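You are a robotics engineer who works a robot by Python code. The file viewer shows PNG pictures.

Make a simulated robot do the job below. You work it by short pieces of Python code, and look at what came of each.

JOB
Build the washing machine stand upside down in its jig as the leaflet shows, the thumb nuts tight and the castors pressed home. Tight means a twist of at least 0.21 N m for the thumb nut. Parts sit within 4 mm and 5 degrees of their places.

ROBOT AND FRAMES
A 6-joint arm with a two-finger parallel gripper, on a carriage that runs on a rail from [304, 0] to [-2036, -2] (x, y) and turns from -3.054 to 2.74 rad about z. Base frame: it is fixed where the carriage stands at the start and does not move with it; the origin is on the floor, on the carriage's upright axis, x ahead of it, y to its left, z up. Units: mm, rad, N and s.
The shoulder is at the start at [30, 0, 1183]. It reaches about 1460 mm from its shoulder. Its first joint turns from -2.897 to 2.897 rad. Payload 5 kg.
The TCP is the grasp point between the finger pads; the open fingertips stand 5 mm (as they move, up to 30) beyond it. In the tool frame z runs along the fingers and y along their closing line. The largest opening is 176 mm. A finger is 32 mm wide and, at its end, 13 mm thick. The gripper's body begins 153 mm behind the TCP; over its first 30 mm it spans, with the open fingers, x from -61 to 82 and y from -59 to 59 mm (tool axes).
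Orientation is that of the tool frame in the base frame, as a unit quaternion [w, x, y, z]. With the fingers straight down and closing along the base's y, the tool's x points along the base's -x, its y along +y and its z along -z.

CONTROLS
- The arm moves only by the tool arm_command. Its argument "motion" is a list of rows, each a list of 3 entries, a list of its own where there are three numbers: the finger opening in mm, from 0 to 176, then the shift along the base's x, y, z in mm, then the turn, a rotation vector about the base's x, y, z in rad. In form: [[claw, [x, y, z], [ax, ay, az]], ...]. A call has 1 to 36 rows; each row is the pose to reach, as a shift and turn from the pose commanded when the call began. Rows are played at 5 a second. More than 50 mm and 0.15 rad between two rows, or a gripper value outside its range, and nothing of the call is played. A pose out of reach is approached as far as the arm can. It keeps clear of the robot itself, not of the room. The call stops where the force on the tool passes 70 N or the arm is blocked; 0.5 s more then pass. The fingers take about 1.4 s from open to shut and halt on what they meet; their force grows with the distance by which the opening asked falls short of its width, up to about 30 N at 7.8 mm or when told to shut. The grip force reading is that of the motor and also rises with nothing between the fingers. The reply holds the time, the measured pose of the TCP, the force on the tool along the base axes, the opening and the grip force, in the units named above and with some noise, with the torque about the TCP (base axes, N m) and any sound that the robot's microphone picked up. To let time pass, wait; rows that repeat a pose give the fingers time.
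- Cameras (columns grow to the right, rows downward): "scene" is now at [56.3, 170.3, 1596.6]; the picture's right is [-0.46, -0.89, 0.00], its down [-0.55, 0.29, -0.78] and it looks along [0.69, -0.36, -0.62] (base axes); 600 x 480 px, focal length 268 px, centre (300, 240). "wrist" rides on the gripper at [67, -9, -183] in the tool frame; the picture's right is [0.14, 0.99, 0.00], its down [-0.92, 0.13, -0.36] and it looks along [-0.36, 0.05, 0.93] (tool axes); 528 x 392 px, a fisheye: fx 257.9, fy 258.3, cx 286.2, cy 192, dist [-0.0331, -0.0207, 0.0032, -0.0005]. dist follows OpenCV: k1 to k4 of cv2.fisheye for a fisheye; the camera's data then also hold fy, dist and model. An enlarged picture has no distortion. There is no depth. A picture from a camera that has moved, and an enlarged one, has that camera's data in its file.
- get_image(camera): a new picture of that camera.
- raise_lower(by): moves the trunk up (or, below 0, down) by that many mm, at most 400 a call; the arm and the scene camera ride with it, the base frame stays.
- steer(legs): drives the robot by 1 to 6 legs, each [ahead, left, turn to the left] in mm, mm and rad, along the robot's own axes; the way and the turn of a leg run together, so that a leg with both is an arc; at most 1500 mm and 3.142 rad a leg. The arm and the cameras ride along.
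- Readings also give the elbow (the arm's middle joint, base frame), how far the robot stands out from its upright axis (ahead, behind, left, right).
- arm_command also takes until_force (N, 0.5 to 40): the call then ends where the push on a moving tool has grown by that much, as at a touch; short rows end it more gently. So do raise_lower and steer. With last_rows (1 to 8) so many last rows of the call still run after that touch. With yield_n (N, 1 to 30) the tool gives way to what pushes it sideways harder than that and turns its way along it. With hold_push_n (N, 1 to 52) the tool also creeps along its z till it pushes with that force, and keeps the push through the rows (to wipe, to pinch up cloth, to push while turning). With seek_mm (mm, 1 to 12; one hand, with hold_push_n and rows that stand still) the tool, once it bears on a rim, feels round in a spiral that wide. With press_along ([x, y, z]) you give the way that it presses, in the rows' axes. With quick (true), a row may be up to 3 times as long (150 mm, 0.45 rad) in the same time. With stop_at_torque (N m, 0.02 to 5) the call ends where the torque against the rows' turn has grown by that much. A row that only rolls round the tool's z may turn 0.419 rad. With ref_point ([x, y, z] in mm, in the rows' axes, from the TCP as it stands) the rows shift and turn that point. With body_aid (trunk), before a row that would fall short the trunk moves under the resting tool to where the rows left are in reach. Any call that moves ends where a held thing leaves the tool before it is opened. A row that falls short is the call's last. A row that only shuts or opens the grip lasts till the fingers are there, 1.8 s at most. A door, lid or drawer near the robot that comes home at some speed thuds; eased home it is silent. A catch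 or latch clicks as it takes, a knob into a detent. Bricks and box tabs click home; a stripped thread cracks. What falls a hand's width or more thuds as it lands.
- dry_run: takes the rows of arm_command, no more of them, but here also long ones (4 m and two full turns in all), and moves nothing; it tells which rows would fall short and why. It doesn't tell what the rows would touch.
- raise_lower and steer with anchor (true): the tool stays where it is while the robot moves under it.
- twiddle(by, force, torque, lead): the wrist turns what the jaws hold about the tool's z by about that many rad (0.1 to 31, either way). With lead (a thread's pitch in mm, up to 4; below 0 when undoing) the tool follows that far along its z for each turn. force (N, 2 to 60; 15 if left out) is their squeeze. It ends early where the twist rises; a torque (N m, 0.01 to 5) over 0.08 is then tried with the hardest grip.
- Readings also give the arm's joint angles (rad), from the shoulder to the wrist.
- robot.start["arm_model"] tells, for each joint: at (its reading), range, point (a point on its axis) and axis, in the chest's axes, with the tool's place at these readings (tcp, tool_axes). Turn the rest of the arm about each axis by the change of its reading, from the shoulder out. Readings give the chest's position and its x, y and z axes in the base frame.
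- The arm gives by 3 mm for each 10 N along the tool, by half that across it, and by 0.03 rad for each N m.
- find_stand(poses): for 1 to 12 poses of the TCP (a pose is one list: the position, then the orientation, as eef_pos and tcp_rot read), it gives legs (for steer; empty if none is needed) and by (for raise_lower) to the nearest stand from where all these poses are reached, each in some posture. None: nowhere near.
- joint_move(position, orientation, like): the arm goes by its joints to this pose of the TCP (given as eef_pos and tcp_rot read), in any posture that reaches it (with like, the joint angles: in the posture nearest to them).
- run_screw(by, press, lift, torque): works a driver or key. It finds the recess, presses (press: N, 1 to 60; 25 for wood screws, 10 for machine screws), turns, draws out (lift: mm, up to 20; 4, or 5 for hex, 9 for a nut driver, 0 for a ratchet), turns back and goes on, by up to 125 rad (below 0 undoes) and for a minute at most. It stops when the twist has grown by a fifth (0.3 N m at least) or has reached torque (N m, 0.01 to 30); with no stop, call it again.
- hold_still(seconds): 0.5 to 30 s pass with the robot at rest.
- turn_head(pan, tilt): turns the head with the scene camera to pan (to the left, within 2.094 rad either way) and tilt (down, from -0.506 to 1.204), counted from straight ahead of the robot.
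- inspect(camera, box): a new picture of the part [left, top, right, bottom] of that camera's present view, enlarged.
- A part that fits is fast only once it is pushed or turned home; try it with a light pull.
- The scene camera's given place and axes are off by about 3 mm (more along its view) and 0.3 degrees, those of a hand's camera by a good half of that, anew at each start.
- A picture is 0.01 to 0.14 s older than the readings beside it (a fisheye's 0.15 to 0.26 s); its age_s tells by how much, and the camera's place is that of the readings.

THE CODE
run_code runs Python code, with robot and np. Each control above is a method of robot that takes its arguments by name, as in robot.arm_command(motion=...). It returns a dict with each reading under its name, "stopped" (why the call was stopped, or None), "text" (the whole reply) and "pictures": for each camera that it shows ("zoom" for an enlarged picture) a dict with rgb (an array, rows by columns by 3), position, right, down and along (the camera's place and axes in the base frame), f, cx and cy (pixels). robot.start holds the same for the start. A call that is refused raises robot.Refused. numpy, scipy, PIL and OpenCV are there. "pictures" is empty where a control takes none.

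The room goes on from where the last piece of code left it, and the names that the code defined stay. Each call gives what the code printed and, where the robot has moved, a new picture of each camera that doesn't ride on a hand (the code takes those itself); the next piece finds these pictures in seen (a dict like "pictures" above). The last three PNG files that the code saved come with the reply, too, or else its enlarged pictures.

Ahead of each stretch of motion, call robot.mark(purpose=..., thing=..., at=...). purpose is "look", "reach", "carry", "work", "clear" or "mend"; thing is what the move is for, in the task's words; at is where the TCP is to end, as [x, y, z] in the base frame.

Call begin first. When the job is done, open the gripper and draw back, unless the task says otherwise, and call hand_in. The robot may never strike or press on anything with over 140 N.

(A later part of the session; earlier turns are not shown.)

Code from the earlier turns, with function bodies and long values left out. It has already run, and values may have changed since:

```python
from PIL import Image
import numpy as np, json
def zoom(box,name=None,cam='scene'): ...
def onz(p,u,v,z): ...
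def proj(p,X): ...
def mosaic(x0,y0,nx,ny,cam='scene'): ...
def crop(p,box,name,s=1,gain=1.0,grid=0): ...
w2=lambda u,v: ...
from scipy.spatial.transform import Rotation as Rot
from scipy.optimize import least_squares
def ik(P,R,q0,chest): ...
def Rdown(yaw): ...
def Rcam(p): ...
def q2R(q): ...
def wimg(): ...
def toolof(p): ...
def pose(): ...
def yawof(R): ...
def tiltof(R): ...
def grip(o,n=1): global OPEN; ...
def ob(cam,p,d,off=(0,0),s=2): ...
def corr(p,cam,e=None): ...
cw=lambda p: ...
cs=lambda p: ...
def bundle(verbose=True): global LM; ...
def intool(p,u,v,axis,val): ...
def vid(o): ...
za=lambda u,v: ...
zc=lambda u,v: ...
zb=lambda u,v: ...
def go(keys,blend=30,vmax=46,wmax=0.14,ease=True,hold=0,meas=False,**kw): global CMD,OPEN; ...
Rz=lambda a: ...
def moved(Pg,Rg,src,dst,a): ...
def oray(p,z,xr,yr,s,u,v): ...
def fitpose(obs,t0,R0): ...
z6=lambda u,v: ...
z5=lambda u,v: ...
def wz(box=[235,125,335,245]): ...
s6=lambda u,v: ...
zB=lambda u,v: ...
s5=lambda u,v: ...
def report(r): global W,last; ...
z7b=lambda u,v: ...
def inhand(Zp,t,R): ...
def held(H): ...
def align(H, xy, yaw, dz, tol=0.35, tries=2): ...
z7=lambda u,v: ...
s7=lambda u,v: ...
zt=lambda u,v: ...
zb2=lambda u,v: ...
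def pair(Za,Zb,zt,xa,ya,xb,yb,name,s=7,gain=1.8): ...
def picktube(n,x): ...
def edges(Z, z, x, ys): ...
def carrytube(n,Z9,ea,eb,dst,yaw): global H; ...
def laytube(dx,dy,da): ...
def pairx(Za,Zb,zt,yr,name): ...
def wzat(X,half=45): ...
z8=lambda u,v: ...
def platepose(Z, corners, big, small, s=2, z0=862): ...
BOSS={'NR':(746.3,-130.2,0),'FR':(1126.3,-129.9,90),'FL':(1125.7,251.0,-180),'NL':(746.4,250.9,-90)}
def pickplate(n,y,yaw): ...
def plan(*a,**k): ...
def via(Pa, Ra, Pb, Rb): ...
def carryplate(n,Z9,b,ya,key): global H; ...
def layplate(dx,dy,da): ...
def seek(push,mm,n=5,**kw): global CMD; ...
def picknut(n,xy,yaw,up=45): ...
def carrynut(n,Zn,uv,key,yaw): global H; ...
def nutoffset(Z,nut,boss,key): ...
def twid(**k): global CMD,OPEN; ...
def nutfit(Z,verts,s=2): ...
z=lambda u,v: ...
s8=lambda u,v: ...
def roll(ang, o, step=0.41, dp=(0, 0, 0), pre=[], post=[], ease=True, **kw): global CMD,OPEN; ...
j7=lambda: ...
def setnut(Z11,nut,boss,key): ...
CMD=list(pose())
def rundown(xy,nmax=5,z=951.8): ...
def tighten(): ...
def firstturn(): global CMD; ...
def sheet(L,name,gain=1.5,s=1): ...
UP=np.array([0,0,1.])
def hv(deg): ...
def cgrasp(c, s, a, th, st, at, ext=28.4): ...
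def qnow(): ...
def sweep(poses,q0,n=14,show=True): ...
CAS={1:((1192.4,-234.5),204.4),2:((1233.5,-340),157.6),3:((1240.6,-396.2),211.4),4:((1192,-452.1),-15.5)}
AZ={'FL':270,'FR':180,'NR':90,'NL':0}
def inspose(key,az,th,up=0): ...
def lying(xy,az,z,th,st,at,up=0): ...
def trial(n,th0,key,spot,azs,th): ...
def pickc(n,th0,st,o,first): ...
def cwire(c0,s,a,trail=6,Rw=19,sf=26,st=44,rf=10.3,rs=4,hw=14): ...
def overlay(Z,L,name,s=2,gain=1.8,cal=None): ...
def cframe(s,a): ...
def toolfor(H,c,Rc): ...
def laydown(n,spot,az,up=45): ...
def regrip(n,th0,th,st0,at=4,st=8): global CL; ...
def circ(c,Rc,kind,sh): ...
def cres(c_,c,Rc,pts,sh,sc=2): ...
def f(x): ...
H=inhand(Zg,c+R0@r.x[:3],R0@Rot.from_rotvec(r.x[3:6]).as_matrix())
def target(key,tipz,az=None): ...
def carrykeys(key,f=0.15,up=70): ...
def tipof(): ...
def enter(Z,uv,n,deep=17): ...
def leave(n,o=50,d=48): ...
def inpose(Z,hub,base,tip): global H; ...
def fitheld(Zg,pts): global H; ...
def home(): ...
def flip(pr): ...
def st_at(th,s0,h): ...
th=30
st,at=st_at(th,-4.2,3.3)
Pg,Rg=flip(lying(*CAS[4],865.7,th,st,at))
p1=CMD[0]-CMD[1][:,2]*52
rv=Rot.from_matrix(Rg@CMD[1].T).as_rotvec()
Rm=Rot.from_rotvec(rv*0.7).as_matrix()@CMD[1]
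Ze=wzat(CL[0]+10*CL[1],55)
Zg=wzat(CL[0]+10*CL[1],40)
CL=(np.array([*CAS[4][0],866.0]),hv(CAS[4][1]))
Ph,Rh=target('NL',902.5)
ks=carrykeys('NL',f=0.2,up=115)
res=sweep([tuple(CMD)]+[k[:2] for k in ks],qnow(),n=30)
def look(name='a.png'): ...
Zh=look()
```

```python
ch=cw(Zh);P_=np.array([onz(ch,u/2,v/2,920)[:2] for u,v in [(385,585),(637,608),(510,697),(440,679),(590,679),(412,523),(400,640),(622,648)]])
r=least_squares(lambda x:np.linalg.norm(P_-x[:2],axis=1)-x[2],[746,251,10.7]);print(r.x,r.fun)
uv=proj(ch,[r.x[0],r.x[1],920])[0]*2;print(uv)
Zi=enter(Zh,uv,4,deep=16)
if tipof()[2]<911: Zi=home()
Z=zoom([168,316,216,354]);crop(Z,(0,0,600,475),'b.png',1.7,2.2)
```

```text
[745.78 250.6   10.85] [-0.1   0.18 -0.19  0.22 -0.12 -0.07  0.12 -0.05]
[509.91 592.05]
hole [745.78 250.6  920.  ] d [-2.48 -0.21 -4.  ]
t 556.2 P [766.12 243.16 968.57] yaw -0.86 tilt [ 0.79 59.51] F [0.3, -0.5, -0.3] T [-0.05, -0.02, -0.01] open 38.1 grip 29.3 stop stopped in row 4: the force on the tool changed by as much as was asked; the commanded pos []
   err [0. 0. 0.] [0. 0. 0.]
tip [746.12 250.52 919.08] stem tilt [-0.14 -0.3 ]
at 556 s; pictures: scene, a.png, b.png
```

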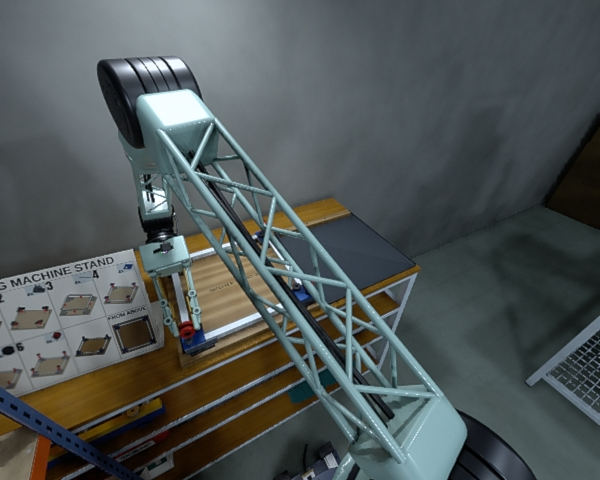

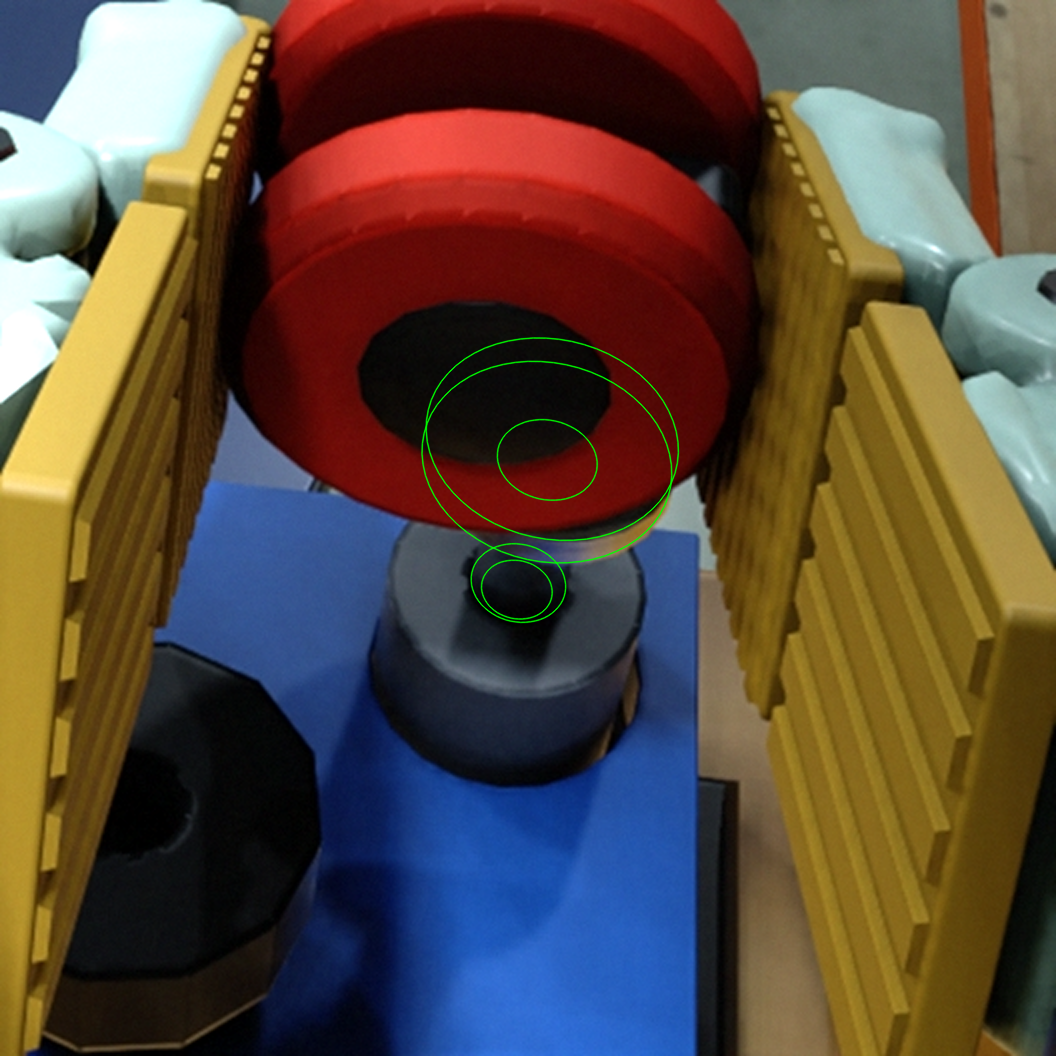

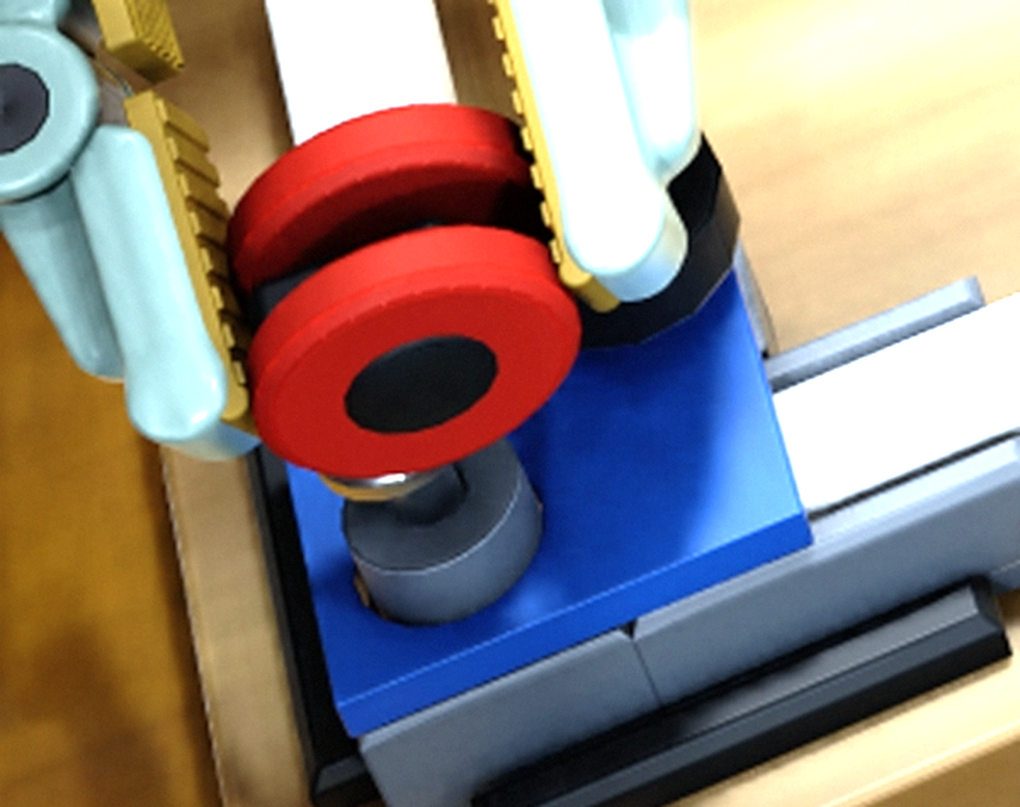

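```python
r=seek(14,2.5,press_along=[0,0,-1]);print(r['text'])
Zi=look()
Z=zoom([168,316,216,354]);crop(Z,(0,0,600,475),'b.png',1.7,2.2)
```

```text
t 560.1 P [766.36 242.36 951.6 ] yaw -0.77 tilt [ 1.79 61.46] F [0.5, 0.8, -0.6] T [-0.04, 0.1, 0.03] open 38.1 grip 29.7 stop stopped in row 5: it sank and bears again, or is held from two sides; the commanded pose i ['mean force: [1.6, -0.86, 3.06]', 'the tool went since the first touch: [0.7, -0.8, -1.6]', 'heard: snap']
stopped in row 5: it sank and bears again, or is held from two sides; the commanded pose is now the measured one
clock: 560.1
eef_pos: [765.6, 243.8, 952.9]
tcp_rot: [-0.51, 0.0, 0.86, 0.011]
contact_force: [0.5, 0.8, -0.6]
mean force: [1.6, -0.86, 3.06]
wrist_torque: [-0.04, 0.1, 0.03]
opening: 38.1
grip_force: 29.7
joint angles: [-0.274, 1.031, 0.0, 1.524, 0.26, 1.637, 0.14]
elbow: [772.8, 154.3, 1475.4]
joints allow a turn about the tool's z of: [2.793, -3.142]
the tool went since the first touch: [0.7, -0.8, -1.6]
trunk travel left (down, up): [-150.0, 200.0]
robot x, y, heading: [177.8, -1.0, -0.005]
stands out: [935.0, 2448.0, 358.0, 247.0]
chest position: [182.6, -0.1, 1181.5]
chest axes: [[1.0, -0.0017, -0.0001], [0.0017, 1.0, 0.0], [0.0001, 0.0, 1.0]]
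head pan, tilt: [-0.48, 0.67]
heard: snap
stopped in row 5: it sank and bears again, or is held from two sides; the commanded pose is now the measured one
tip [744.68 250.71 902.98] stem tilt [-2.09  0.89]
at 560 s; pictures: scene, a.png, b.png
```

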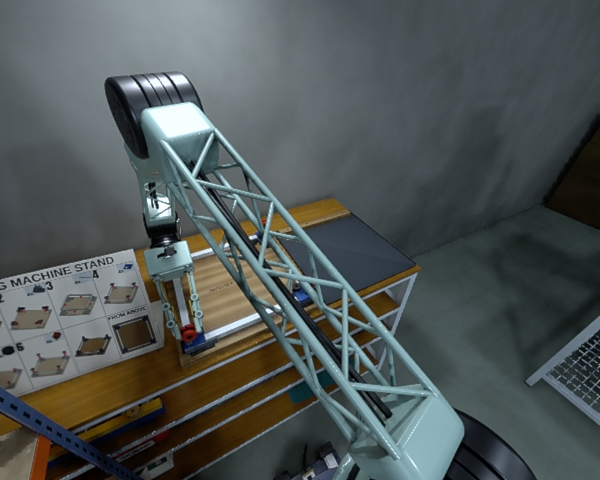

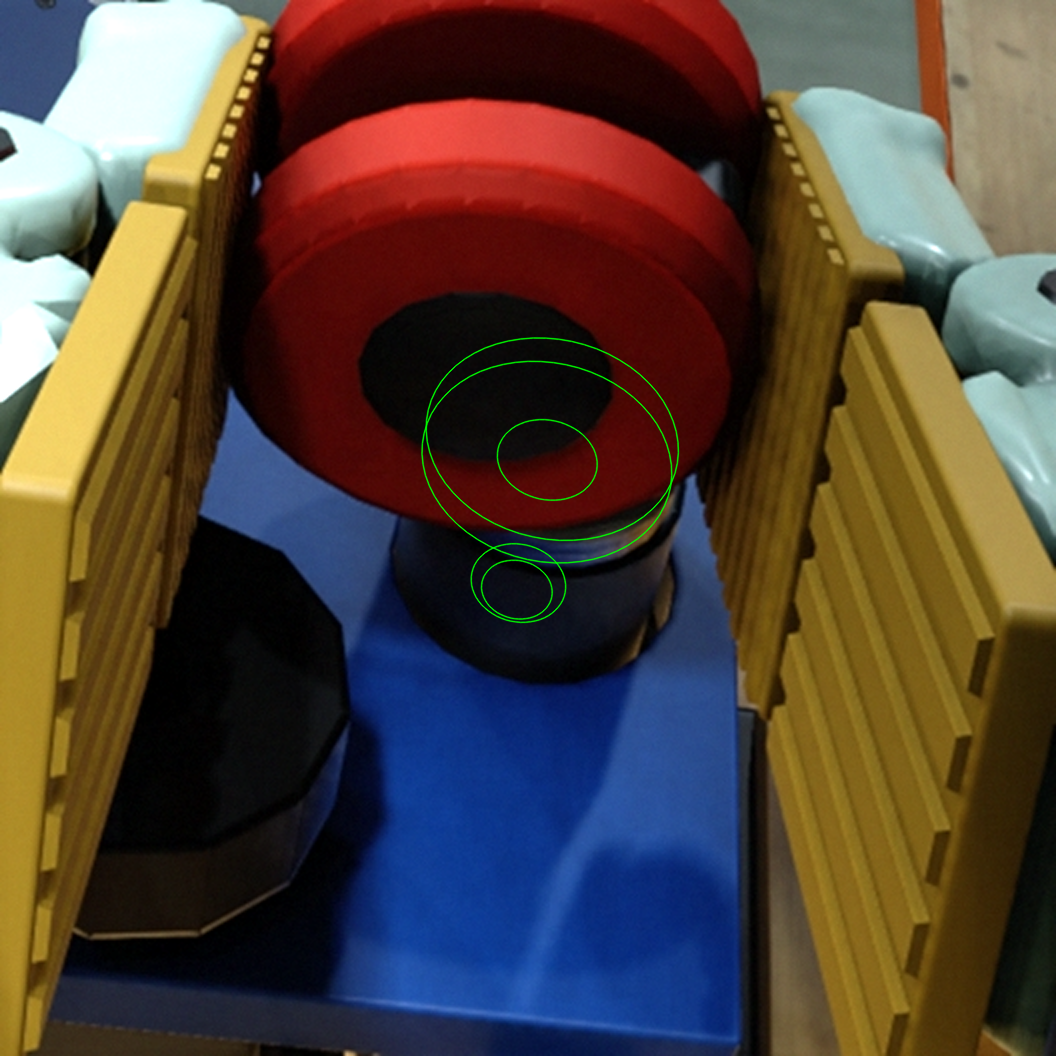

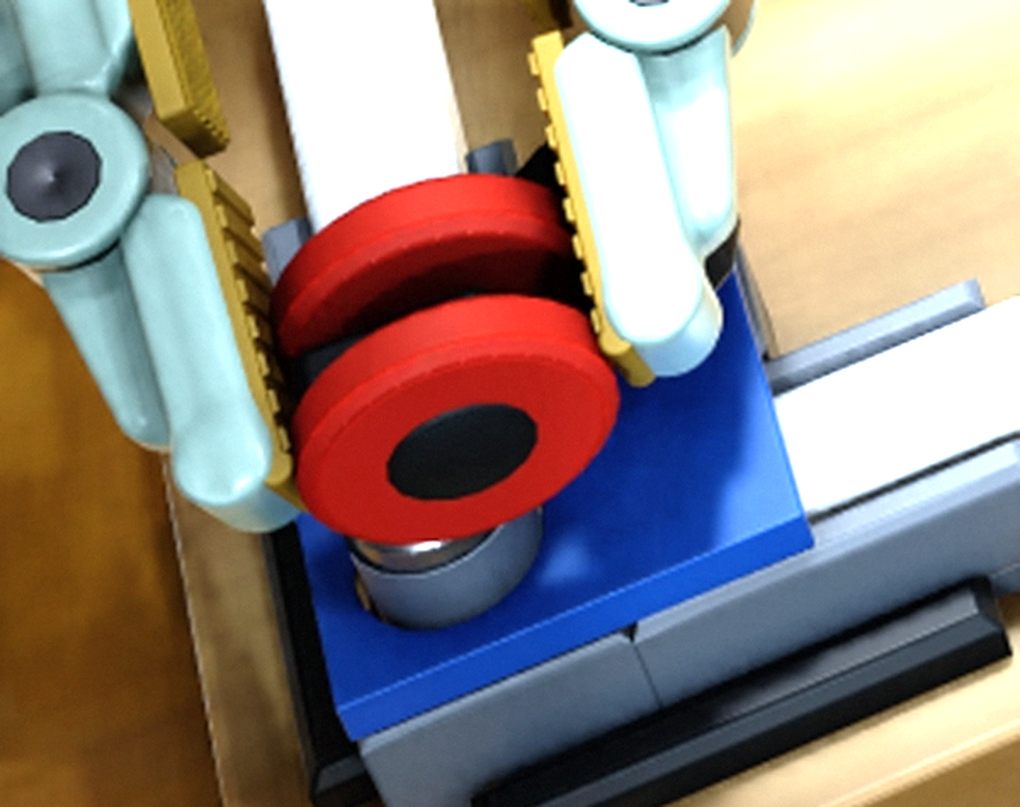

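```python
robot.mark(purpose='clear',thing='castor 4',at=[930,20,1160])
grip(54)
p1=CMD[0]+[18,0,45]
ks=[(p1,CMD[1],None,20),(np.array([930,20,1160.]),Rdown(0),70)]
print(sweep([tuple(CMD)]+[k[:2] for k in ks],qnow(),n=20)[1:])
go(ks,blend=20,hold=1)
crop(W,(0,0,528,392),'a.png',2,1.4)
Mz,T=mosaic(150,200,2,2);crop(Mz,(0,0,Mz['rgb'].shape[1],Mz['rgb'].shape[0]),'b.png',1,1.4)
```

```text
t 560.6 P [766.33 242.37 951.63] yaw -0.78 tilt [ 1.8  61.47] F [0.5, 1.2, -0.4] T [0.0, 0.0, 0.01] open 53.6 grip 0.0 stop  ['mean force: [-0.05, 0.03, -0.43]']
   [-0.27  1.    1.48  0.26  1.72  0.16] err 0.0
   [-0.03  0.45  1.79  0.    0.9   0.03] err 0.0
(np.float64(6.0051033873890535e-12), array([0.25, 0.59, 0.36, 0.26, 0.89, 0.15]), np.float64(0.9034581961599484), array([2.59, 1.03, 0.77, 2.6 , 0.29, 2.84]))
t 563.9 P [ 929.31   18.52 1159.19] yaw 0.15 tilt [ 0.11 -0.48] F [-0.2, 0.4, -0.1] T [0.01, 0.02, 0.04] open 69.3 grip 0.2 stop  []
   err [-0.69 -1.48 -0.81] [ 0.11 -0.48  0.15]
at 564 s; pictures: scene, a.png, b.png
```

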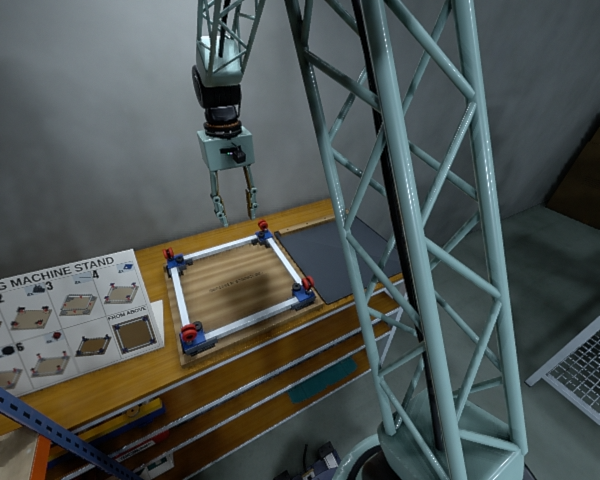

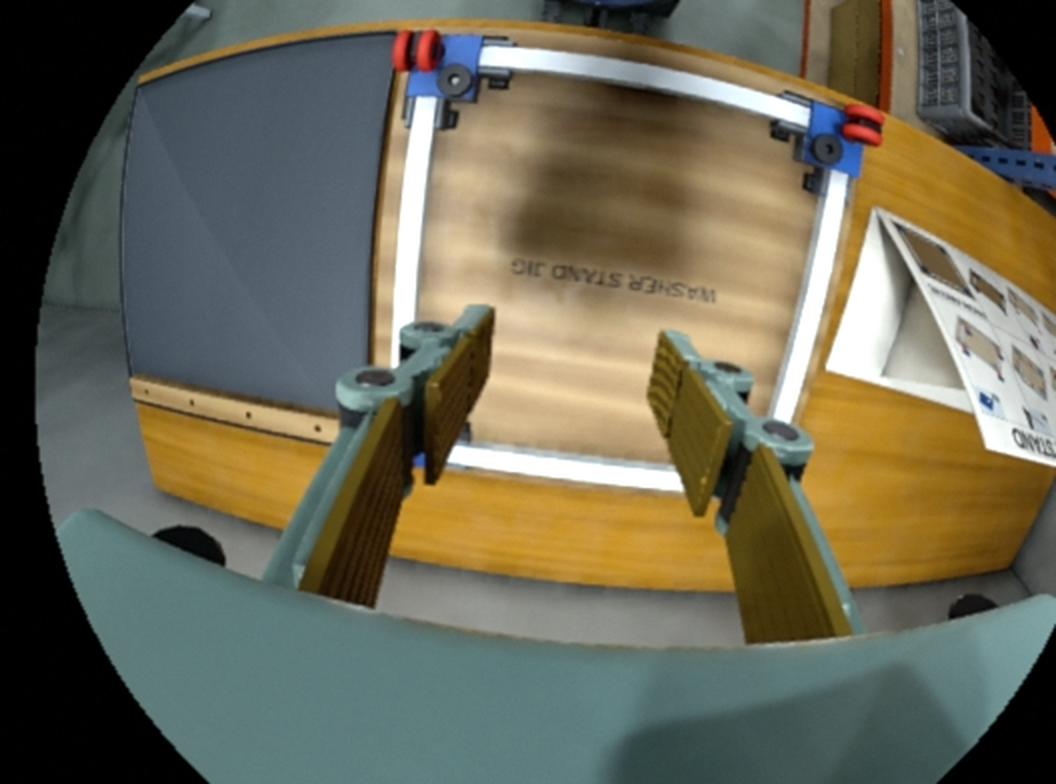

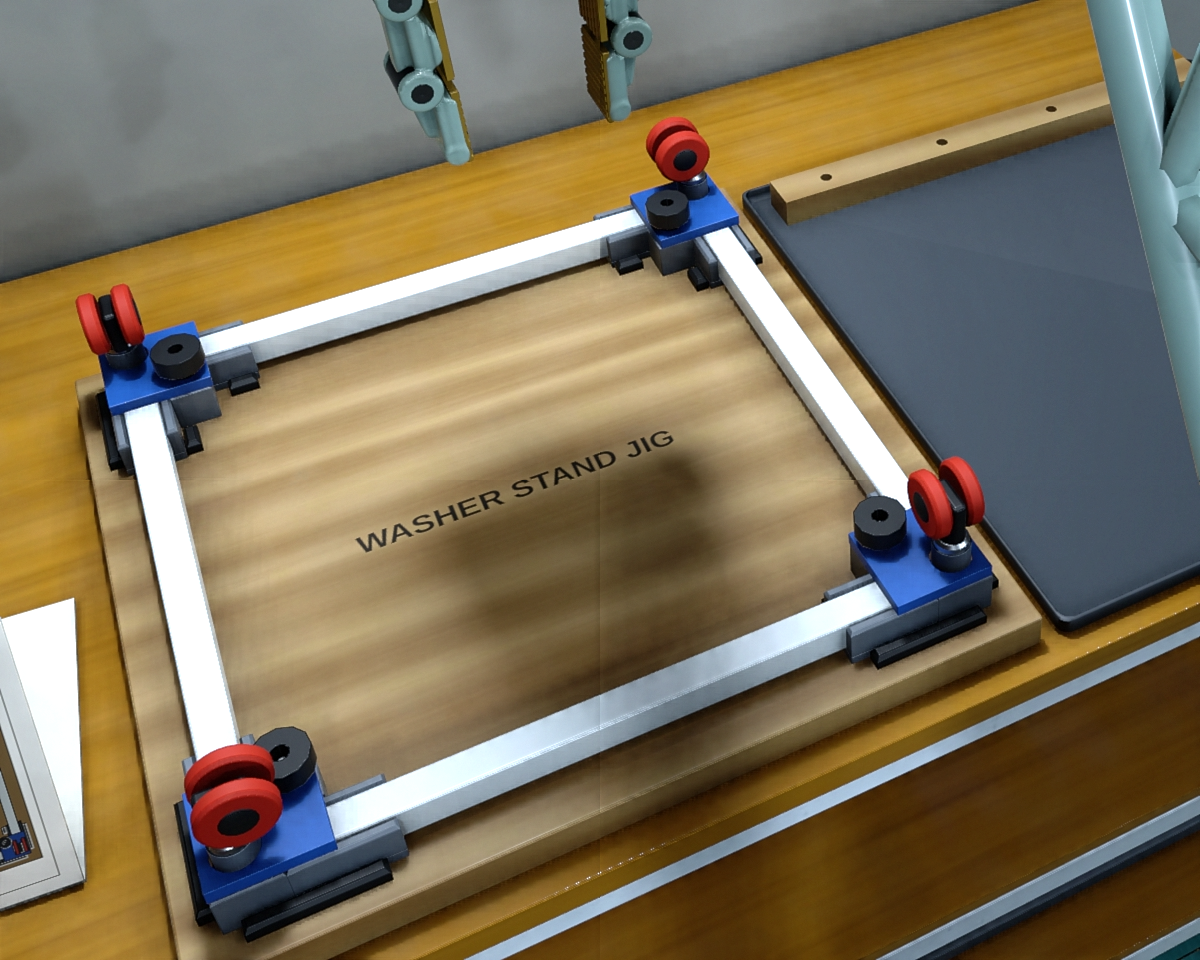

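```python
p=robot.get_image(camera='scene')['pictures']['scene'];ims=[]
for key in ['FL','FR','NL','NR']:
    a=hv(AZ[key]);c=np.array([*BOSS[key][:2],947.])+7.4*np.cross(-UP,a)
    uv=proj(cs(p),[*BOSS[key][:2],922])[0];h=20 if key[0]=='F' else 25
    Z=zoom([int(uv[0]-h),int(uv[1]-h*.8),int(uv[0]+h),int(uv[1]+h*.8)])
    L=cwire(c,-UP,a);overlay(Z,[L[0],L[2],L[6]],'t.png',s=1,cal=cs,gain=2.0);ims.append(np.array(Image.open('t.png'))[:480,:600])
import os;os.remove('t.png')
out=np.zeros((960,1200,3),np.uint8)
for k,i in enumerate(ims): out[(k//2)*480:(k//2)*480+i.shape[0],(k%2)*600:(k%2)*600+i.shape[1]]=i
Image.fromarray(out).save('a.png')
Z=zoom([104,308,168,360]);crop(Z,(0,0,Z['rgb'].shape[1],Z['rgb'].shape[0]),'b.png',1.8,1.5)
Z=zoom([0,245,170,400]);crop(Z,(0,0,Z['rgb'].shape[1],Z['rgb'].shape[0]),'c.png',1.8,1.3)
```

```text
at 564 s; pictures: a.png, b.png, c.png
```

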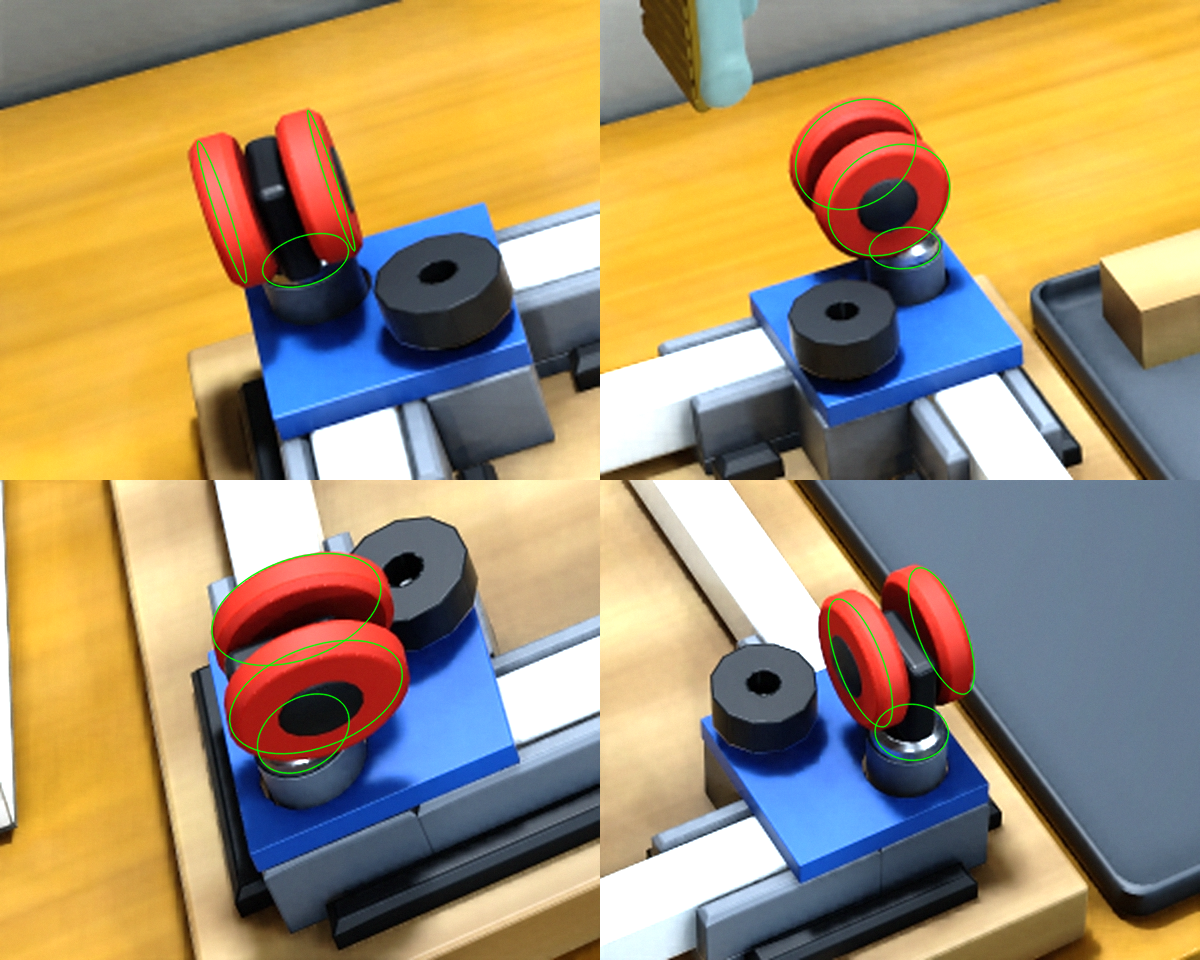

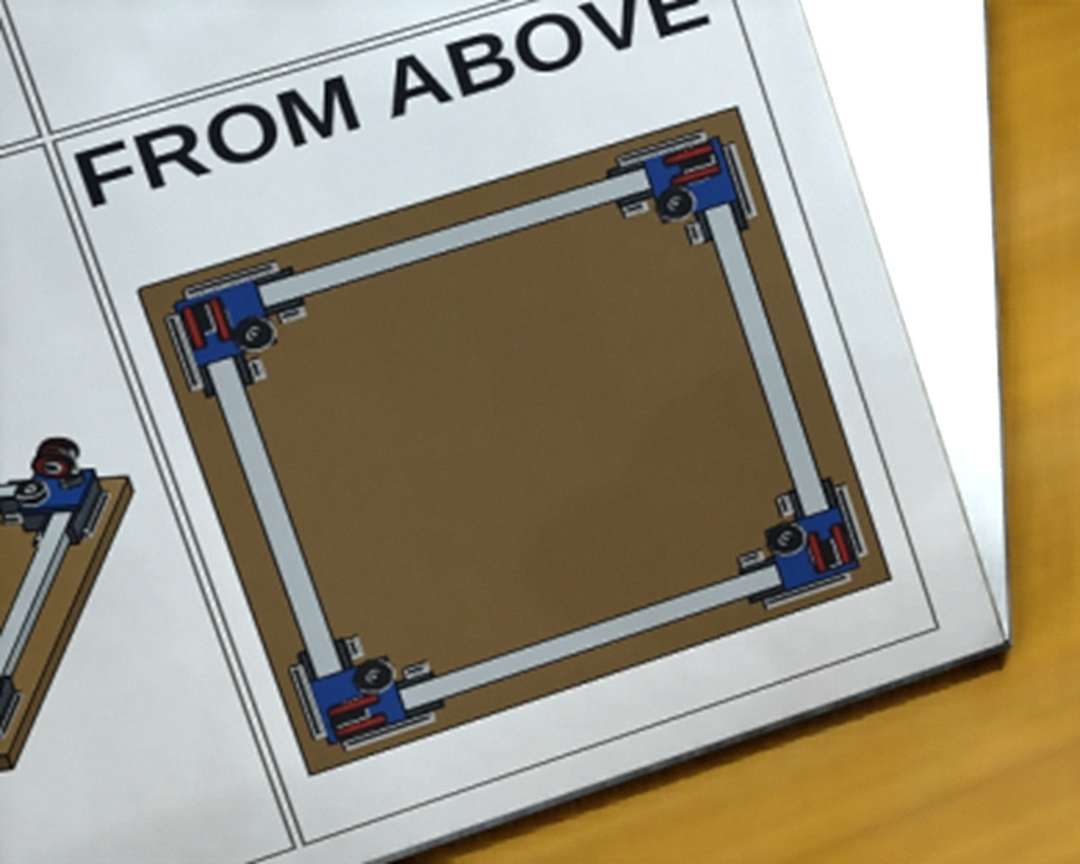

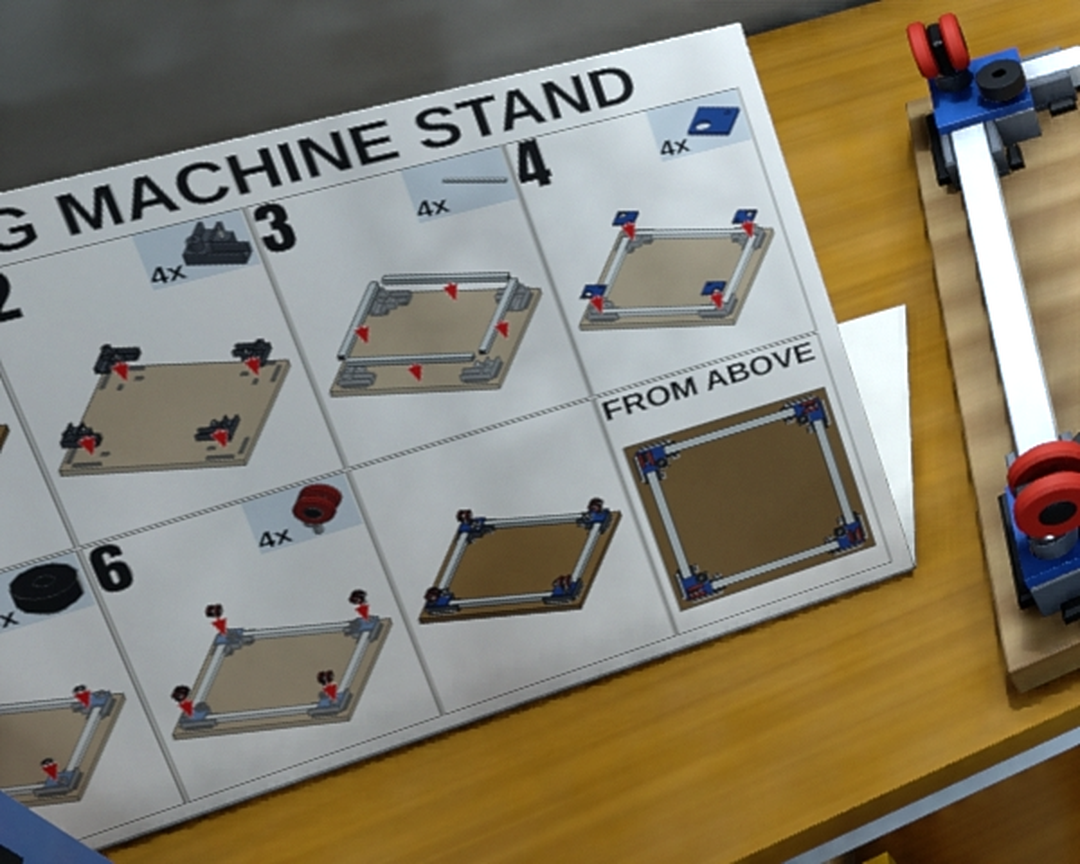

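Request:
hand_in()

```text
Handed in.
```

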